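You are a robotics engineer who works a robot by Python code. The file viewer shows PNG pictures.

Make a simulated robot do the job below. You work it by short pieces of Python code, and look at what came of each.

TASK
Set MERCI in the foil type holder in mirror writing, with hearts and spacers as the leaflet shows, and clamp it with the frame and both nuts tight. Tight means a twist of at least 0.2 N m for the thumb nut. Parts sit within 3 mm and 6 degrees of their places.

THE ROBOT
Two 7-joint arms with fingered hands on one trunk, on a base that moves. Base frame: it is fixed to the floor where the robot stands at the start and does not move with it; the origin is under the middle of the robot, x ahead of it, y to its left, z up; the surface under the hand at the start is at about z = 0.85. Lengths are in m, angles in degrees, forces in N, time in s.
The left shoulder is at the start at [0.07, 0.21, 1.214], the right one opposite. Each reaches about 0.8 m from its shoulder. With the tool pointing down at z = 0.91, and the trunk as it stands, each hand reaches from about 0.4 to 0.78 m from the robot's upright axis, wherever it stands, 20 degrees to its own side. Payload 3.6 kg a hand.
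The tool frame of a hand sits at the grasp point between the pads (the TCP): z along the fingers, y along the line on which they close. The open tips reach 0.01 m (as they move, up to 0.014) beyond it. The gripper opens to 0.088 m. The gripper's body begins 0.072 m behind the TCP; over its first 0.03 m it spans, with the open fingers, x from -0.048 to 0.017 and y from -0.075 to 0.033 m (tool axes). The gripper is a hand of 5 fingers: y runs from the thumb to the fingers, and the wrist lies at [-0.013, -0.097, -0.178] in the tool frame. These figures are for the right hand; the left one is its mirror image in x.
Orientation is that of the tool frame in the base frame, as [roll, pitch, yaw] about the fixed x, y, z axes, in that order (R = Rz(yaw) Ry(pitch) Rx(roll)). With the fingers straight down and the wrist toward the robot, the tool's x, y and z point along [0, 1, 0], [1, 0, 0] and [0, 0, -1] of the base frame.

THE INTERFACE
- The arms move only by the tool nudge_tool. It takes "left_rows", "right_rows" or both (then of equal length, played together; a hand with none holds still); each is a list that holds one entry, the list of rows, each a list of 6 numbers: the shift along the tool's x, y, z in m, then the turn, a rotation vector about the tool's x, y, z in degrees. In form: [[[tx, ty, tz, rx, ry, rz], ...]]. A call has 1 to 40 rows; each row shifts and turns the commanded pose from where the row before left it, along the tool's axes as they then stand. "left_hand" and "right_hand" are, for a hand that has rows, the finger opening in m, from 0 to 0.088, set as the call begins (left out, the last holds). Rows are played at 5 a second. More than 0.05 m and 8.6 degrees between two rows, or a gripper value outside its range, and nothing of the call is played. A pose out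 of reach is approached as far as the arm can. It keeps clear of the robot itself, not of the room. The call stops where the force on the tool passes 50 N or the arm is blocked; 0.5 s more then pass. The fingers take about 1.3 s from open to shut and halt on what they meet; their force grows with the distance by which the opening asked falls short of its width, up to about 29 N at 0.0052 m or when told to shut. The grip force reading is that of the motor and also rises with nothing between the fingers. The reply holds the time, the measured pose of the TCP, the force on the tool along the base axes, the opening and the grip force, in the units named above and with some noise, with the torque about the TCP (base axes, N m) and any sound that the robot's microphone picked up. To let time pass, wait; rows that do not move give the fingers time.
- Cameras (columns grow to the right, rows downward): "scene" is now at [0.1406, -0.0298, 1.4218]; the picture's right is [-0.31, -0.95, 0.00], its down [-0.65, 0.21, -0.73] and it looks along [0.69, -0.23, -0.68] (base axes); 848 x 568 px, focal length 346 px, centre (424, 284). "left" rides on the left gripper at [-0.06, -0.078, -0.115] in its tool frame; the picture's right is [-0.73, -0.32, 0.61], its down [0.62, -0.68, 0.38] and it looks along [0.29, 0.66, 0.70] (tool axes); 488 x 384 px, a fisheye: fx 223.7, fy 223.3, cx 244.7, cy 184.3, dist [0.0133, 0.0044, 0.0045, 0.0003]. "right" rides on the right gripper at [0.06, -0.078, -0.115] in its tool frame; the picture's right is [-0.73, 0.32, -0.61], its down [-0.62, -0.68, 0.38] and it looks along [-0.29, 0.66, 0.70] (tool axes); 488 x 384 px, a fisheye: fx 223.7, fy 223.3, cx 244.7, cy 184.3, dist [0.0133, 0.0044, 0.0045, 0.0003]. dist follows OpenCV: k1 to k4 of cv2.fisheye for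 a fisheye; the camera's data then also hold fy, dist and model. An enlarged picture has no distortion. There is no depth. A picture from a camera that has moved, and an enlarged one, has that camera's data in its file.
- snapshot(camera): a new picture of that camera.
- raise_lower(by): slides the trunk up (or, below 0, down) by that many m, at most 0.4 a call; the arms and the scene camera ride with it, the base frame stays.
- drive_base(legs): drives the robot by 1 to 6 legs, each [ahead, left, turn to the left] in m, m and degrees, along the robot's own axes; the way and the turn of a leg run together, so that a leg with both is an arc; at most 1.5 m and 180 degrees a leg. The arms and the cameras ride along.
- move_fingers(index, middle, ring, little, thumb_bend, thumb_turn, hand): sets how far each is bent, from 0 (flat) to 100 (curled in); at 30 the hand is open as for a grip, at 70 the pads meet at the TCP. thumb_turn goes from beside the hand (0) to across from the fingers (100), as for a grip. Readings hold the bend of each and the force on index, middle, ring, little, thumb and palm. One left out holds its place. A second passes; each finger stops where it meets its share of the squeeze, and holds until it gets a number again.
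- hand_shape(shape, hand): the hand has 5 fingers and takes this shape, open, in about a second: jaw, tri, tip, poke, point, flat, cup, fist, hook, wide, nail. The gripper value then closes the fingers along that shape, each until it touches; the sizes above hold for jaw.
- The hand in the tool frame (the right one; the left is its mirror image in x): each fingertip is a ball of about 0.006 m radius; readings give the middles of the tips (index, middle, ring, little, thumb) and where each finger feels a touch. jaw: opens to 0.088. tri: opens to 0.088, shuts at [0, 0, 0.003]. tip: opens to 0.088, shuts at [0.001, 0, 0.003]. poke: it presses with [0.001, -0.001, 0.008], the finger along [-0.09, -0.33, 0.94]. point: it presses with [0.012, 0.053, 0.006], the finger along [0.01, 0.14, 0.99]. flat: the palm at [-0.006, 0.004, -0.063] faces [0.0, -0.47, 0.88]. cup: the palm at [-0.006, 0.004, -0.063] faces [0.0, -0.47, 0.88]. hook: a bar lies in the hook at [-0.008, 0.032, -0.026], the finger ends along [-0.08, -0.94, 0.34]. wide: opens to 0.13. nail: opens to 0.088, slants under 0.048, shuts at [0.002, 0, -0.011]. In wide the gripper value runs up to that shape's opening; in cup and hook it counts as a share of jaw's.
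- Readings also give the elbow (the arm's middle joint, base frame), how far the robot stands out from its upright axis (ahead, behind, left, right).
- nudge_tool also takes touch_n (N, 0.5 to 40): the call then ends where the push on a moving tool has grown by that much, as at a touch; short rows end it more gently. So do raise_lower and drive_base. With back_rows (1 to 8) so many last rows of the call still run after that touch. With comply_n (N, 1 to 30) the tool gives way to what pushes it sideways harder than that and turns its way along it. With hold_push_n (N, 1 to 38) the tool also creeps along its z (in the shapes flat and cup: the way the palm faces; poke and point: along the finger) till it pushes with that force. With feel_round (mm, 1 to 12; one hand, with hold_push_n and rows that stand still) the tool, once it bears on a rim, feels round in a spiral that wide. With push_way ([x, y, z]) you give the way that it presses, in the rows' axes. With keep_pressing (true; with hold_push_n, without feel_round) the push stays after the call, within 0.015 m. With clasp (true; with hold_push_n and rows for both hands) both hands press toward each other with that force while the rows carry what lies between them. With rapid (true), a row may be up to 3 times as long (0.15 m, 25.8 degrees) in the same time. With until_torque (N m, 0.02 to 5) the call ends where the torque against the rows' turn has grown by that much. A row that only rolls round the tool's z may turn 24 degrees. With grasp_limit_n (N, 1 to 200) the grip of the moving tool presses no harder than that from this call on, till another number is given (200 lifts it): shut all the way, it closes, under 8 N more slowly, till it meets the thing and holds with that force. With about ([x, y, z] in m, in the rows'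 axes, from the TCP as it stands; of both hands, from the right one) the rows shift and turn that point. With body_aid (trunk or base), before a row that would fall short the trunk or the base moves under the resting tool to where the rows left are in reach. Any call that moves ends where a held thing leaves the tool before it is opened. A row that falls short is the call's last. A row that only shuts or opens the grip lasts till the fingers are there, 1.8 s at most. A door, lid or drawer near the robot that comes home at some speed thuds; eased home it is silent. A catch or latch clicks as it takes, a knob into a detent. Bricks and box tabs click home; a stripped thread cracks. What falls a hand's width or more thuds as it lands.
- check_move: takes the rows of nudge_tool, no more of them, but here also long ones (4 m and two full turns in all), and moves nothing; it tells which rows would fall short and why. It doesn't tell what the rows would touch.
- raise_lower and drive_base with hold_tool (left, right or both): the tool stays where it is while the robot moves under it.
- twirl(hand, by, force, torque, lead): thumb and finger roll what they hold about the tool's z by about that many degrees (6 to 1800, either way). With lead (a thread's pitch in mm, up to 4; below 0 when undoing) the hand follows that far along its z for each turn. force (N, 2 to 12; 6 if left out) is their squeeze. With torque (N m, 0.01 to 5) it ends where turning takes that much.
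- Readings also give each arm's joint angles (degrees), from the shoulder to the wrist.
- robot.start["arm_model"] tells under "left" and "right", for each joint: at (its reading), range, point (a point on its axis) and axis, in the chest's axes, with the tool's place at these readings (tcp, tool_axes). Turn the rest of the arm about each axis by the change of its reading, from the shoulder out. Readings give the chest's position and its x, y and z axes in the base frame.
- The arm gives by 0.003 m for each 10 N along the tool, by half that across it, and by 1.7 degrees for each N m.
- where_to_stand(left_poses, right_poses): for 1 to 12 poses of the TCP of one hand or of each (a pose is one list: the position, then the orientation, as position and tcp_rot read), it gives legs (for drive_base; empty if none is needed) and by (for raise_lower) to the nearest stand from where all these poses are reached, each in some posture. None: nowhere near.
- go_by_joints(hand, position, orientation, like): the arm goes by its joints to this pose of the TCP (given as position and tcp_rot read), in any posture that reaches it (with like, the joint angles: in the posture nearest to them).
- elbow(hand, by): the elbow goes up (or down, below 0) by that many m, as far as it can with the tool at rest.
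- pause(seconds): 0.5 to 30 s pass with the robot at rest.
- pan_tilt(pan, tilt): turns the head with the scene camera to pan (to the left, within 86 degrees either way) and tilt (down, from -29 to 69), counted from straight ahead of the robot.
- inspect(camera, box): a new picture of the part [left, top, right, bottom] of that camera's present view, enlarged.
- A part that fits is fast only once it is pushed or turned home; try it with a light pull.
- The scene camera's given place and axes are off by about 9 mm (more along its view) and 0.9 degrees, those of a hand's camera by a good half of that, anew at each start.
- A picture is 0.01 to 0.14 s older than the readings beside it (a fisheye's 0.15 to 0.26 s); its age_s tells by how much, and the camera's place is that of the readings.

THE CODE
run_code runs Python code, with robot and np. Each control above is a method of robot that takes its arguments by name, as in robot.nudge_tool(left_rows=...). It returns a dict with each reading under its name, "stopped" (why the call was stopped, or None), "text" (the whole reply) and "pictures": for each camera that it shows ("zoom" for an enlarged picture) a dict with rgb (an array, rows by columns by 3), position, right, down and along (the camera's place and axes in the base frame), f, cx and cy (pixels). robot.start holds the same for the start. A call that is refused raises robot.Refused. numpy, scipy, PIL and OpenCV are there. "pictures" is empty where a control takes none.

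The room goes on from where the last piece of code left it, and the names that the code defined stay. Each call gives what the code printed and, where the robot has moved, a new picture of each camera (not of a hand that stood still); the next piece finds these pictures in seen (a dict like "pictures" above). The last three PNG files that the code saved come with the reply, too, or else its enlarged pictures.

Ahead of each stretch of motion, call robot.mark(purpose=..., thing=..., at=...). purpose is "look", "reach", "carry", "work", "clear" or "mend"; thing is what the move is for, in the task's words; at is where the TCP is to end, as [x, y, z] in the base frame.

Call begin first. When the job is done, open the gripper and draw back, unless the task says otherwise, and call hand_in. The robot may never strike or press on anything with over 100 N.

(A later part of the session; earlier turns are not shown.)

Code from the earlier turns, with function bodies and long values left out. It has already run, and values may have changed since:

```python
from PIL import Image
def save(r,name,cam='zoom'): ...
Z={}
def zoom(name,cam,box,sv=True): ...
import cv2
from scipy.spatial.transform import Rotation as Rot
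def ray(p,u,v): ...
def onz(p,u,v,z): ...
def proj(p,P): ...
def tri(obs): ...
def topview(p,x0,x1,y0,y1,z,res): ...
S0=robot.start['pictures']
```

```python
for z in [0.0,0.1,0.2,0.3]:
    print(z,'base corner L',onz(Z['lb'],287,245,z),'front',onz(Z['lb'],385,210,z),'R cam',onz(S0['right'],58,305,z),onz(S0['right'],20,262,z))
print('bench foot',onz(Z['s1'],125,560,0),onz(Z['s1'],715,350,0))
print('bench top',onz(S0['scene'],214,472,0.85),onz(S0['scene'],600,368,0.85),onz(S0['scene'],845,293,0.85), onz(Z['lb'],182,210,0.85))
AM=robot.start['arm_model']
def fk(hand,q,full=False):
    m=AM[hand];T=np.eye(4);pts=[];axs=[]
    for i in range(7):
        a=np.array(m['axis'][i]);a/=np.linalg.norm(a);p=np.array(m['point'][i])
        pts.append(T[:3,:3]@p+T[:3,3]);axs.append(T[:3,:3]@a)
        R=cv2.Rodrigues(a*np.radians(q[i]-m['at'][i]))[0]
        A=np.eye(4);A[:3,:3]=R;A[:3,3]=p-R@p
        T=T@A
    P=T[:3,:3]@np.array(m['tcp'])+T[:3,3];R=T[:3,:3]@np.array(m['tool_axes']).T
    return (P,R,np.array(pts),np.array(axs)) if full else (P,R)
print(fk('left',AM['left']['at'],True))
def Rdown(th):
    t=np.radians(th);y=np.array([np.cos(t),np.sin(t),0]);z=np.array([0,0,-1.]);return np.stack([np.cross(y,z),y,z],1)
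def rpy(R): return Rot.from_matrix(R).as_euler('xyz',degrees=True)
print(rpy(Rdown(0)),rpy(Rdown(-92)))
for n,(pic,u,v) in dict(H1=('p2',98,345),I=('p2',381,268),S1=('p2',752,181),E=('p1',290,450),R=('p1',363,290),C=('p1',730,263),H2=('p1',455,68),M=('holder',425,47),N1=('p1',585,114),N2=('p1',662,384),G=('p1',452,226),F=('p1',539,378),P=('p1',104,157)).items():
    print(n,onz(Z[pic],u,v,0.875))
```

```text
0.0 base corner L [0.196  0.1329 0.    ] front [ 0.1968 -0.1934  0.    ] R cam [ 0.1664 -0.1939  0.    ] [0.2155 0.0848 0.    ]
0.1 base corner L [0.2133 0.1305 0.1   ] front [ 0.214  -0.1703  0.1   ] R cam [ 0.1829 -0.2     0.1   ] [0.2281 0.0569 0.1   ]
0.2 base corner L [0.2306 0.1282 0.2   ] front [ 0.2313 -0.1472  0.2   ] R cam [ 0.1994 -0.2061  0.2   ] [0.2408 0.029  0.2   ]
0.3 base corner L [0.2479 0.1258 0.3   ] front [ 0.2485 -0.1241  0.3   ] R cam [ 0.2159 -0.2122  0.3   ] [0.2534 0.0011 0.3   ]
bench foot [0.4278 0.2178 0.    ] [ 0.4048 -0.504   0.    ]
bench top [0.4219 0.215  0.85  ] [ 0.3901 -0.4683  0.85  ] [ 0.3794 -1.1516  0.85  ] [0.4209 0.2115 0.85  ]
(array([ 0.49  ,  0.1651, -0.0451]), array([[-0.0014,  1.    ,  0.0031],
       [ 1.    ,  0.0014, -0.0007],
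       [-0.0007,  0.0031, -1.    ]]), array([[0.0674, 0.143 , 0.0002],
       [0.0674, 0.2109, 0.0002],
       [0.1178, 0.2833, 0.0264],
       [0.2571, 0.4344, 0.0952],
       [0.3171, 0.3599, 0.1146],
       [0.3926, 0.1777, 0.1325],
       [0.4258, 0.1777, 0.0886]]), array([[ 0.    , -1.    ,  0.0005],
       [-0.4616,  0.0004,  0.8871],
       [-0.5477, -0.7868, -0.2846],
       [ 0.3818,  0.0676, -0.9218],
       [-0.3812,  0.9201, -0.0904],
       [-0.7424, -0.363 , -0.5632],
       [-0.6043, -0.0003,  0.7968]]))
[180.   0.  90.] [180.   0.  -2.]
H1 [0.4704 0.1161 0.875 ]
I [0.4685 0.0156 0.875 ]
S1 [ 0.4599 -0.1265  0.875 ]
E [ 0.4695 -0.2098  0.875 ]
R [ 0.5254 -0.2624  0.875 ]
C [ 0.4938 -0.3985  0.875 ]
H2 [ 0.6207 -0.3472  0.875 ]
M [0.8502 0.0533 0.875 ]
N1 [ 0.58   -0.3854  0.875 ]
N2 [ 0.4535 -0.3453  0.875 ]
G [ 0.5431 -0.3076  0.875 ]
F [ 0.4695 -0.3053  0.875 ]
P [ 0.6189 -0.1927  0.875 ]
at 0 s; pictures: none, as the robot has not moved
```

```python
import time
from scipy.optimize import least_squares
def _rod(a,t):
    K=np.array([[0,-a[2],a[1]],[a[2],0,-a[0]],[-a[1],a[0],0]]);return np.eye(3)+np.sin(t)*K+(1-np.cos(t))*K@K
def ik(hand,P,R,q0,iters=60,wmid=0.03):
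    rg=np.array(AM[hand]['range']);lo,hi=rg[:,0]+2,rg[:,1]-2
    q=np.clip(np.array(q0,float),lo,hi)
    for it in range(iters):
        p,r,pts,axs=fk(hand,q,True)
        e=np.r_[P-p,0.2*cv2.Rodrigues(R@r.T)[0].ravel()]
        if np.linalg.norm(e)<4e-4: break
        J=np.vstack([np.cross(axs,p-pts).T,0.2*axs.T])
        free=np.ones(7,bool)
        for _ in range(3):
            Jf=J*free
            dq=np.degrees(Jf.T@np.linalg.solve(Jf@Jf.T+1e-4*np.eye(6),e))
            bad=((q<=lo+1e-6)&(dq<0))|((q>=hi-1e-6)&(dq>0))
            if not bad.any(): break
            free&=~bad
        m=np.abs(dq).max()
        if m>15: dq*=15/m
        q=np.clip(q+dq,lo,hi)
    return q,np.linalg.norm(e)
def tochest(P,R,base,h):
    Rb=Rot.from_euler('z',base[2],degrees=True).as_matrix()
    o=np.array([base[0],base[1],1.214+h])+Rb@np.array([0.003,0,0])
    return Rb.T@(np.array(P)-o),Rb.T@R
def track(hand,q,P1,R1,n=10):
    P0,R0=fk(hand,q);rv=Rot.from_matrix(R1@R0.T).as_rotvec()
    for s in np.linspace(0,1,n+1)[1:]:
        q,e=ik(hand,P0+(P1-P0)*s,Rot.from_rotvec(rv*s).as_matrix()@R0,q,25)
    return q,e
def reach(hand,P,th,base,h):
    q=np.array(AM[hand]['at'])
    Pc,Rc=tochest(P,Rdown(th),base,h)
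    if abs(th-base[2])>100:
        q,e=track(hand,q,Pc,tochest(P,Rdown(th/2),base,h)[1],5)
    q,e=track(hand,q,Pc,Rc,5)
    q,e=ik(hand,Pc,Rc,q,60)
    return q,e
T=dict(far=([0.765,0.10,0.885],-92),near=([0.62,0.105,0.885],-92),stud=([0.81,0.1,0.885],-45),S1=([0.46,-0.127,0.872],-90),H1=([0.47,0.116,0.872],-30),I=([0.47,0.016,0.872],-3),M=([0.85,0.053,0.872],0),H2=([0.62,-0.347,0.872],30),C=([0.494,-0.4,0.872],-60),R=([0.525,-0.262,0.872],-145),E=([0.47,-0.21,0.872],-212))
t=time.time()
for base in [(0.12,0,0),(0.12,-0.12,0),(0.12,-0.22,0),(0.1,-0.1,-20)]:
    for h in [-0.08,0,0.1]:
        print(base,h,{k:round(reach('left',P,th,base,h)[1]*1000) for k,(P,th) in T.items()})
print(time.time()-t)
```

```text
(0.12, 0, 0) -0.08 {'far': 0, 'near': 0, 'stud': 0, 'S1': 0, 'H1': 23, 'I': 0, 'M': 0, 'H2': 125, 'C': 113, 'R': 30, 'E': 60}
(0.12, 0, 0) 0 {'far': 9, 'near': 0, 'stud': 0, 'S1': 0, 'H1': 0, 'I': 0, 'M': 3, 'H2': 160, 'C': 150, 'R': 40, 'E': 61}
(0.12, 0, 0) 0.1 {'far': 38, 'near': 0, 'stud': 19, 'S1': 0, 'H1': 0, 'I': 0, 'M': 45, 'H2': 153, 'C': 119, 'R': 57, 'E': 69}
(0.12, -0.12, 0) -0.08 {'far': 5, 'near': 0, 'stud': 0, 'S1': 0, 'H1': 12, 'I': 33, 'M': 0, 'H2': 46, 'C': 0, 'R': 0, 'E': 8}
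(0.12, -0.12, 0) 0 {'far': 14, 'near': 0, 'stud': 0, 'S1': 0, 'H1': 0, 'I': 0, 'M': 0, 'H2': 48, 'C': 0, 'R': 0, 'E': 5}
(0.12, -0.12, 0) 0.1 {'far': 44, 'near': 0, 'stud': 20, 'S1': 0, 'H1': 0, 'I': 0, 'M': 33, 'H2': 63, 'C': 0, 'R': 0, 'E': 11}
(0.12, -0.22, 0) -0.08 {'far': 24, 'near': 0, 'stud': 0, 'S1': 0, 'H1': 0, 'I': 35, 'M': 0, 'H2': 0, 'C': 0, 'R': 0, 'E': 0}
(0.12, -0.22, 0) 0 {'far': 30, 'near': 0, 'stud': 9, 'S1': 0, 'H1': 0, 'I': 0, 'M': 0, 'H2': 0, 'C': 0, 'R': 0, 'E': 0}
(0.12, -0.22, 0) 0.1 {'far': 59, 'near': 0, 'stud': 43, 'S1': 0, 'H1': 0, 'I': 0, 'M': 37, 'H2': 0, 'C': 0, 'R': 0, 'E': 0}
(0.1, -0.1, -20) -0.08 {'far': 0, 'near': 0, 'stud': 0, 'S1': 0, 'H1': 35, 'I': 71, 'M': 0, 'H2': 0, 'C': 0, 'R': 0, 'E': 0}
(0.1, -0.1, -20) 0 {'far': 0, 'near': 0, 'stud': 0, 'S1': 0, 'H1': 3, 'I': 32, 'M': 0, 'H2': 0, 'C': 0, 'R': 0, 'E': 0}
(0.1, -0.1, -20) 0.1 {'far': 9, 'near': 0, 'stud': 0, 'S1': 0, 'H1': 0, 'I': 0, 'M': 0, 'H2': 6, 'C': 0, 'R': 0, 'E': 0}
6.523540735244751
at 0 s; pictures: none, as the robot has not moved
```

```python
import pickle,os
PARTS=dict(H1=[0.4704,0.1161],I=[0.4685,0.0156],S1=[0.4599,-0.1265],E=[0.4695,-0.2098],R=[0.5254,-0.2624],C=[0.4938,-0.3985],H2=[0.6207,-0.3472],M=[0.8502,0.0533],N1=[0.58,-0.3854],N2=[0.4535,-0.3453],G=[0.5431,-0.3076],F=[0.4695,-0.3053],P=[0.6189,-0.1927])
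CUR=dict(S0)
def look(name,cam,P,w=None,sv=False,base=None):
    p=base or CUR[cam]
    u,v=proj(p,np.array(P,float))[0]
    H,W=p['rgb'].shape[:2]
    if cam=='scene':
        w=w or 141; h=w*568/848
    else:
        w=w or 81; h=w
    l=min(max(u-w/2,0),W-w);t=min(max(v-h/2,0),H-h)
    z=zoom(name,cam,[int(round(l)),int(round(t)),int(round(l+w)),int(round(t+h))],sv=sv)
    z['cam']=cam
    return z
for n,xy in PARTS.items():
    look('a_'+n,'scene',xy+[0.868])
look('a_hn','scene',[0.60,0.103,0.87],sv=True);look('a_hf','scene',[0.76,0.1,0.87],sv=True)
look('a_fn','scene',[0.5,-0.45,0.86],sv=True);look('a_ff','scene',[0.68,-0.46,0.86])
look('al_hn','left',[0.60,0.103,0.87]);look('al_hf','left',[0.76,0.1,0.87])
for n in ['H1','I','M','S1']: look('al_'+n,'left',PARTS[n]+[0.868])
for n in ['E','R','C','H2','N1','N2']: look('ar_'+n,'right',PARTS[n]+[0.868])
print(len(Z))
```

```text
54
at 0 s; pictures: a_hn.png, a_hf.png, a_fn.png
```

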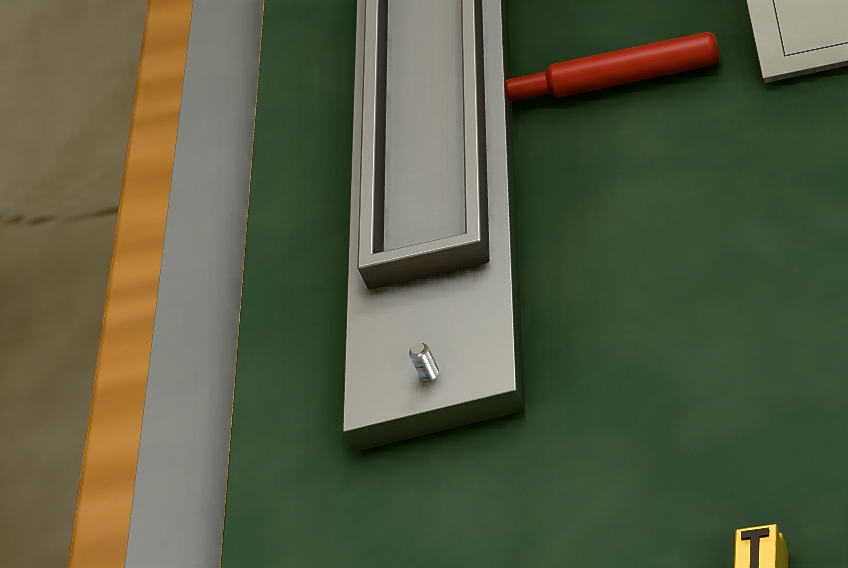

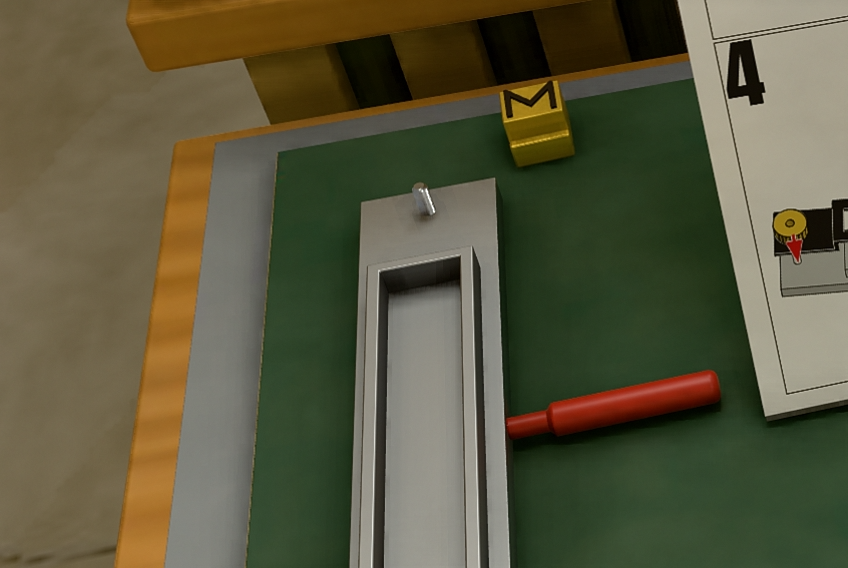

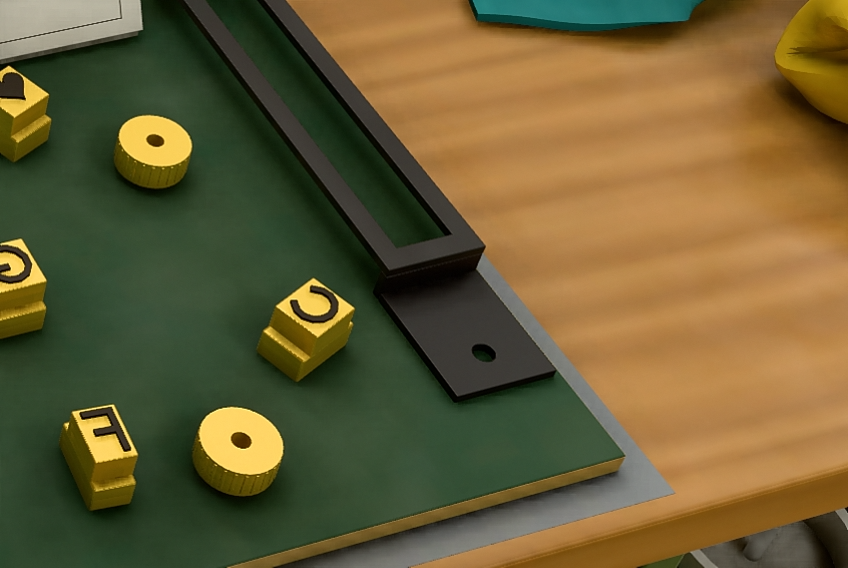

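```python
T['frame']=([0.585,-0.455,0.87],-92);T['N1']=([0.58,-0.385,0.865],-45);T['farup']=([0.77,0.10,0.91],-92)
for base in [(0.11,-0.17,-8),(0.10,-0.13,-12),(0.10,-0.18,-12),(0.095,-0.13,-17),(0.095,-0.18,-17)]:
    for h in [-0.05,0,0.05]:
        print(base,h,{k:e for k,(P,th) in T.items() for e in [round(reach('left',P,th,base,h)[1]*1000)] if e>0})
poses=[list(P)+list(rpy(Rdown(th))) for k,(P,th) in T.items() if k not in ('near','N1','farup')]
r=robot.where_to_stand(left_poses=poses);print(r['text'])
```

```text
(0.11, -0.17, -8) -0.05 {'far': 6, 'I': 43, 'farup': 8}
(0.11, -0.17, -8) 0 {'far': 10, 'I': 16, 'farup': 10}
(0.11, -0.17, -8) 0.05 {'far': 21, 'farup': 24}
(0.1, -0.13, -12) -0.05 {'H1': 7, 'I': 44, 'H2': 2}
(0.1, -0.13, -12) 0 {'far': 2, 'I': 17, 'H2': 3, 'farup': 2}
(0.1, -0.13, -12) 0.05 {'far': 13, 'H2': 6, 'frame': 11, 'farup': 15}
(0.1, -0.18, -12) -0.05 {'far': 8, 'I': 44, 'farup': 10}
(0.1, -0.18, -12) 0 {'far': 12, 'I': 18, 'farup': 12}
(0.1, -0.18, -12) 0.05 {'far': 22, 'farup': 19}
(0.095, -0.13, -17) -0.05 {'H1': 9, 'I': 54}
(0.095, -0.13, -17) 0 {'I': 26}
(0.095, -0.13, -17) 0.05 {'far': 12, 'farup': 4}
(0.095, -0.18, -17) -0.05 {'far': 4, 'I': 51, 'farup': 7}
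(0.095, -0.18, -17) 0 {'far': 7, 'I': 24, 'farup': 8}
(0.095, -0.18, -17) 0.05 {'far': 21, 'farup': 14}
legs: None
by: None
at 0 s; pictures: scene
```

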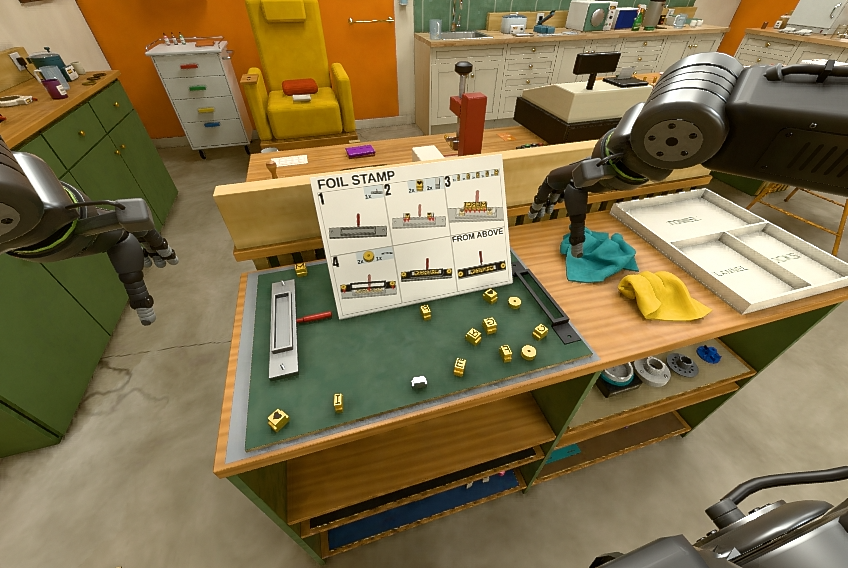

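```python
robot.mark(purpose="reach", thing="spacer", at=[0.46,-0.127,0.875])
r=robot.drive_base(legs=[[0.06,-0.122,-17]])
print(r['text'])
```

```text
clock: 2.2
left_position: [0.5618, -0.1172, 1.1666]
left_tcp_rot: [-179.8, 0.0, 73.0]
left_wrist_force: [0.5, -0.5, -0.5]
left_wrist_torque: [0.0, 0.01, 0.01]
left_finger_gap: 0.0875
left_grasp_force: 0.1
left_shape: jaw
left_bend: [30.0, 30.0, 30.0, 30.0, 30.0, 97.0]
left_finger forces: [0.1, 0.0, 0.0, 0.0, 0.1, 0.0]
left_fingertips: [[-0.0048, 0.0493, 0.0022], [0.0088, 0.0497, 0.0027], [0.023, 0.0499, -0.0001], [0.036, 0.048, -0.0164], [0.0001, -0.0501, 0.0012]]
left_joint angles: [117.3, 51.8, -96.3, 119.2, 77.8, -80.9, 68.8]
left_elbow: [0.4201, 0.208, 1.3088]
right_position: [0.3803, -0.579, 1.1649]
right_tcp_rot: [-179.9, 0.0, 73.1]
right_wrist_force: [-0.5, -0.1, -0.7]
right_wrist_torque: [0.02, 0.02, -0.02]
right_finger_gap: 0.0878
right_grasp_force: 0.0
right_shape: jaw
right_bend: [30.0, 30.0, 30.0, 30.0, 30.0, 97.0]
right_finger forces: [0.0, 0.0, 0.0, 0.1, 0.0, 0.0]
right_fingertips: [[0.0053, 0.0493, 0.0023], [-0.0096, 0.0501, 0.0029], [-0.0235, 0.0503, -0.0003], [-0.0363, 0.0481, -0.0171], [0.0002, -0.0498, 0.0008]]
right_joint angles: [-2.5, 112.7, 15.8, 121.9, 92.2, -59.2, 42.2]
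right_elbow: [-0.0014, -0.6283, 1.3372]
trunk travel left (down, up): [-0.75, 0.19]
robot x, y, heading: [0.0417, -0.1308, -17.0]
stands out: [0.559, 0.267, 0.498, 0.567]
chest position: [0.045, -0.1302, 1.215]
chest axes: [[0.9563, -0.2924, -0.0019], [0.2924, 0.9563, -0.0002], [0.0019, -0.0004, 1.0]]
head pan, tilt: [-18.3, 43.0]
at 2 s; pictures: scene, right, left
```

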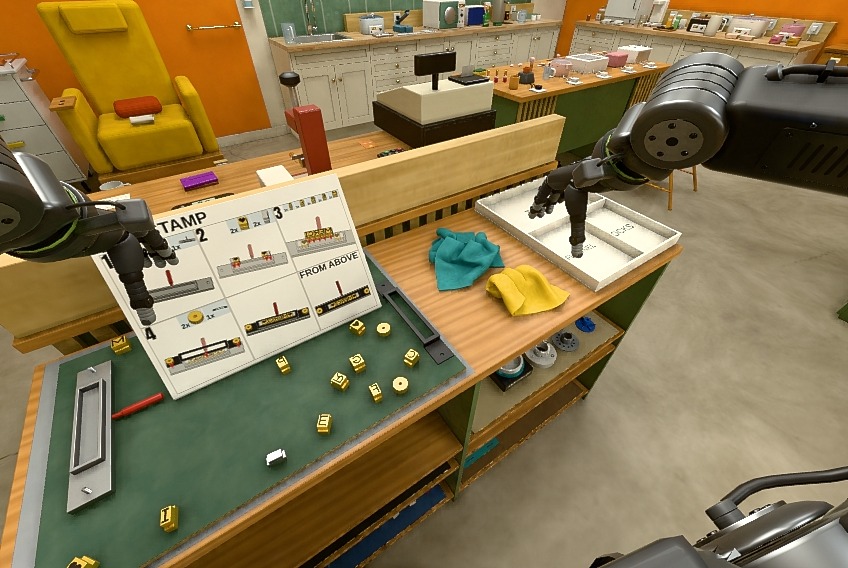

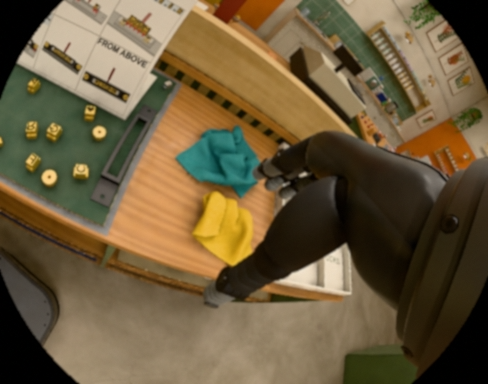

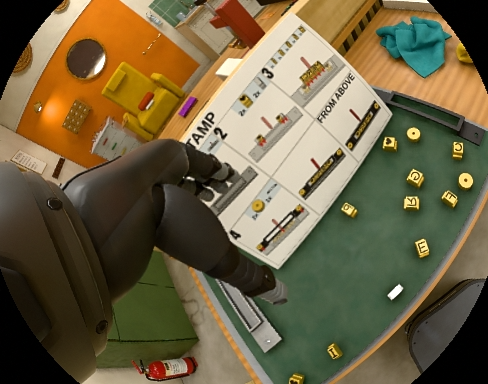

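```python
CUR.update(seen); S1pics=dict(seen)
zoom('c1','right',[135,55,195,115]);
zoom('c2','right',[90,10,240,160]);
zoom('c3','scene',[330,200,450,300]);
```

```text
at 2 s; pictures: c1.png, c2.png, c3.png
```

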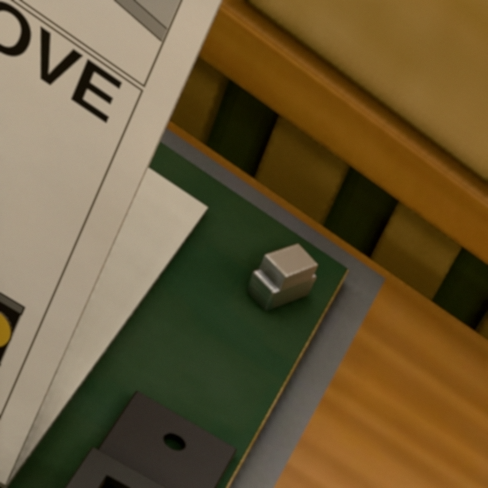

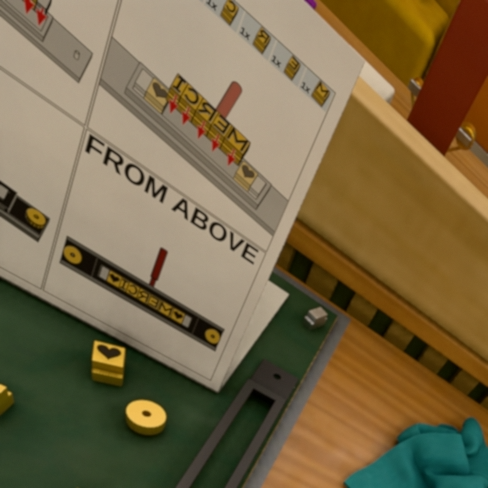

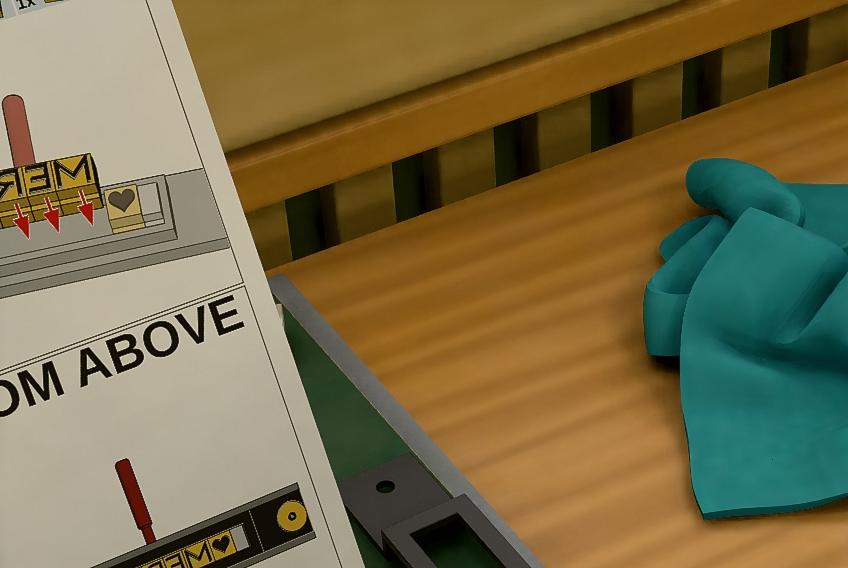

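```python
print('S2',onz(Z['c1'],290,262,0.875),[onz(Z['c1'],*uv,0.875) for uv in [(266,254),(298,244),(317,264),(284,281)]])
print('foot',onz(Z['c1'],208,207,0.857),'mat corner',onz(Z['c1'],347,268,0.855))
for n,xy in PARTS.items():
    look('b_'+n,'scene',xy+[0.868])
look('b_hn','scene',[0.60,0.103,0.87]);look('b_hf','scene',[0.76,0.1,0.87])
look('b_fn','scene',[0.5,-0.45,0.86]);look('b_ff','scene',[0.68,-0.46,0.86])
look('bl_hn','left',[0.60,0.103,0.87])
for n in ['H1','I','S1','E','R','C','H2','N1','N2','G','F','P']: look('bl_'+n,'left',PARTS[n]+[0.868])
for n in ['R','C','H2','N1','N2','G','F','P']: look('br_'+n,'right',PARTS[n]+[0.868])
look('bl_fn','left',[0.5,-0.45,0.86]);look('bl_ff','left',[0.66,-0.46,0.86])
look('br_fn','right',[0.5,-0.45,0.86]);look('br_ff','right',[0.68,-0.46,0.86])
def montage(names,fn,crop=None,cols=3,size=400):
    ims=[]
    for n in names:
        im=Z[n]['rgb']
        s=size/max(im.shape[:2]);im=cv2.resize(im,None,fx=s,fy=s,interpolation=cv2.INTER_AREA)
        c=np.zeros((size,size,3),np.uint8);c[:im.shape[0],:im.shape[1]]=im
        cv2.putText(c,n,(5,20),0,0.6,(255,255,255),2);ims.append(c)
    while len(ims)%cols: ims.append(np.zeros_like(ims[0]))
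    Image.fromarray(np.vstack([np.hstack(ims[i:i+cols]) for i in range(0,len(ims),cols)])).save(fn)
montage(['bl_H1','bl_I','bl_S1','bl_E','bl_R','bl_C','bl_H2','bl_hn','bl_fn'],'m1.png')
Image.fromarray(Z['b_hn']['rgb']).save('b_hn.png');Image.fromarray(Z['b_hf']['rgb']).save('b_hf.png')
```

```text
S2 [ 0.8335 -0.4803  0.875 ] [array([ 0.8292, -0.471 ,  0.875 ]), array([ 0.8471, -0.4797,  0.875 ]), array([ 0.8427, -0.4898,  0.875 ]), array([ 0.8205, -0.4818,  0.875 ])]
foot [ 0.857  -0.4418  0.857 ] mat corner [ 0.8783 -0.5012  0.855 ]
at 2 s; pictures: m1.png, b_hn.png, b_hf.png
```

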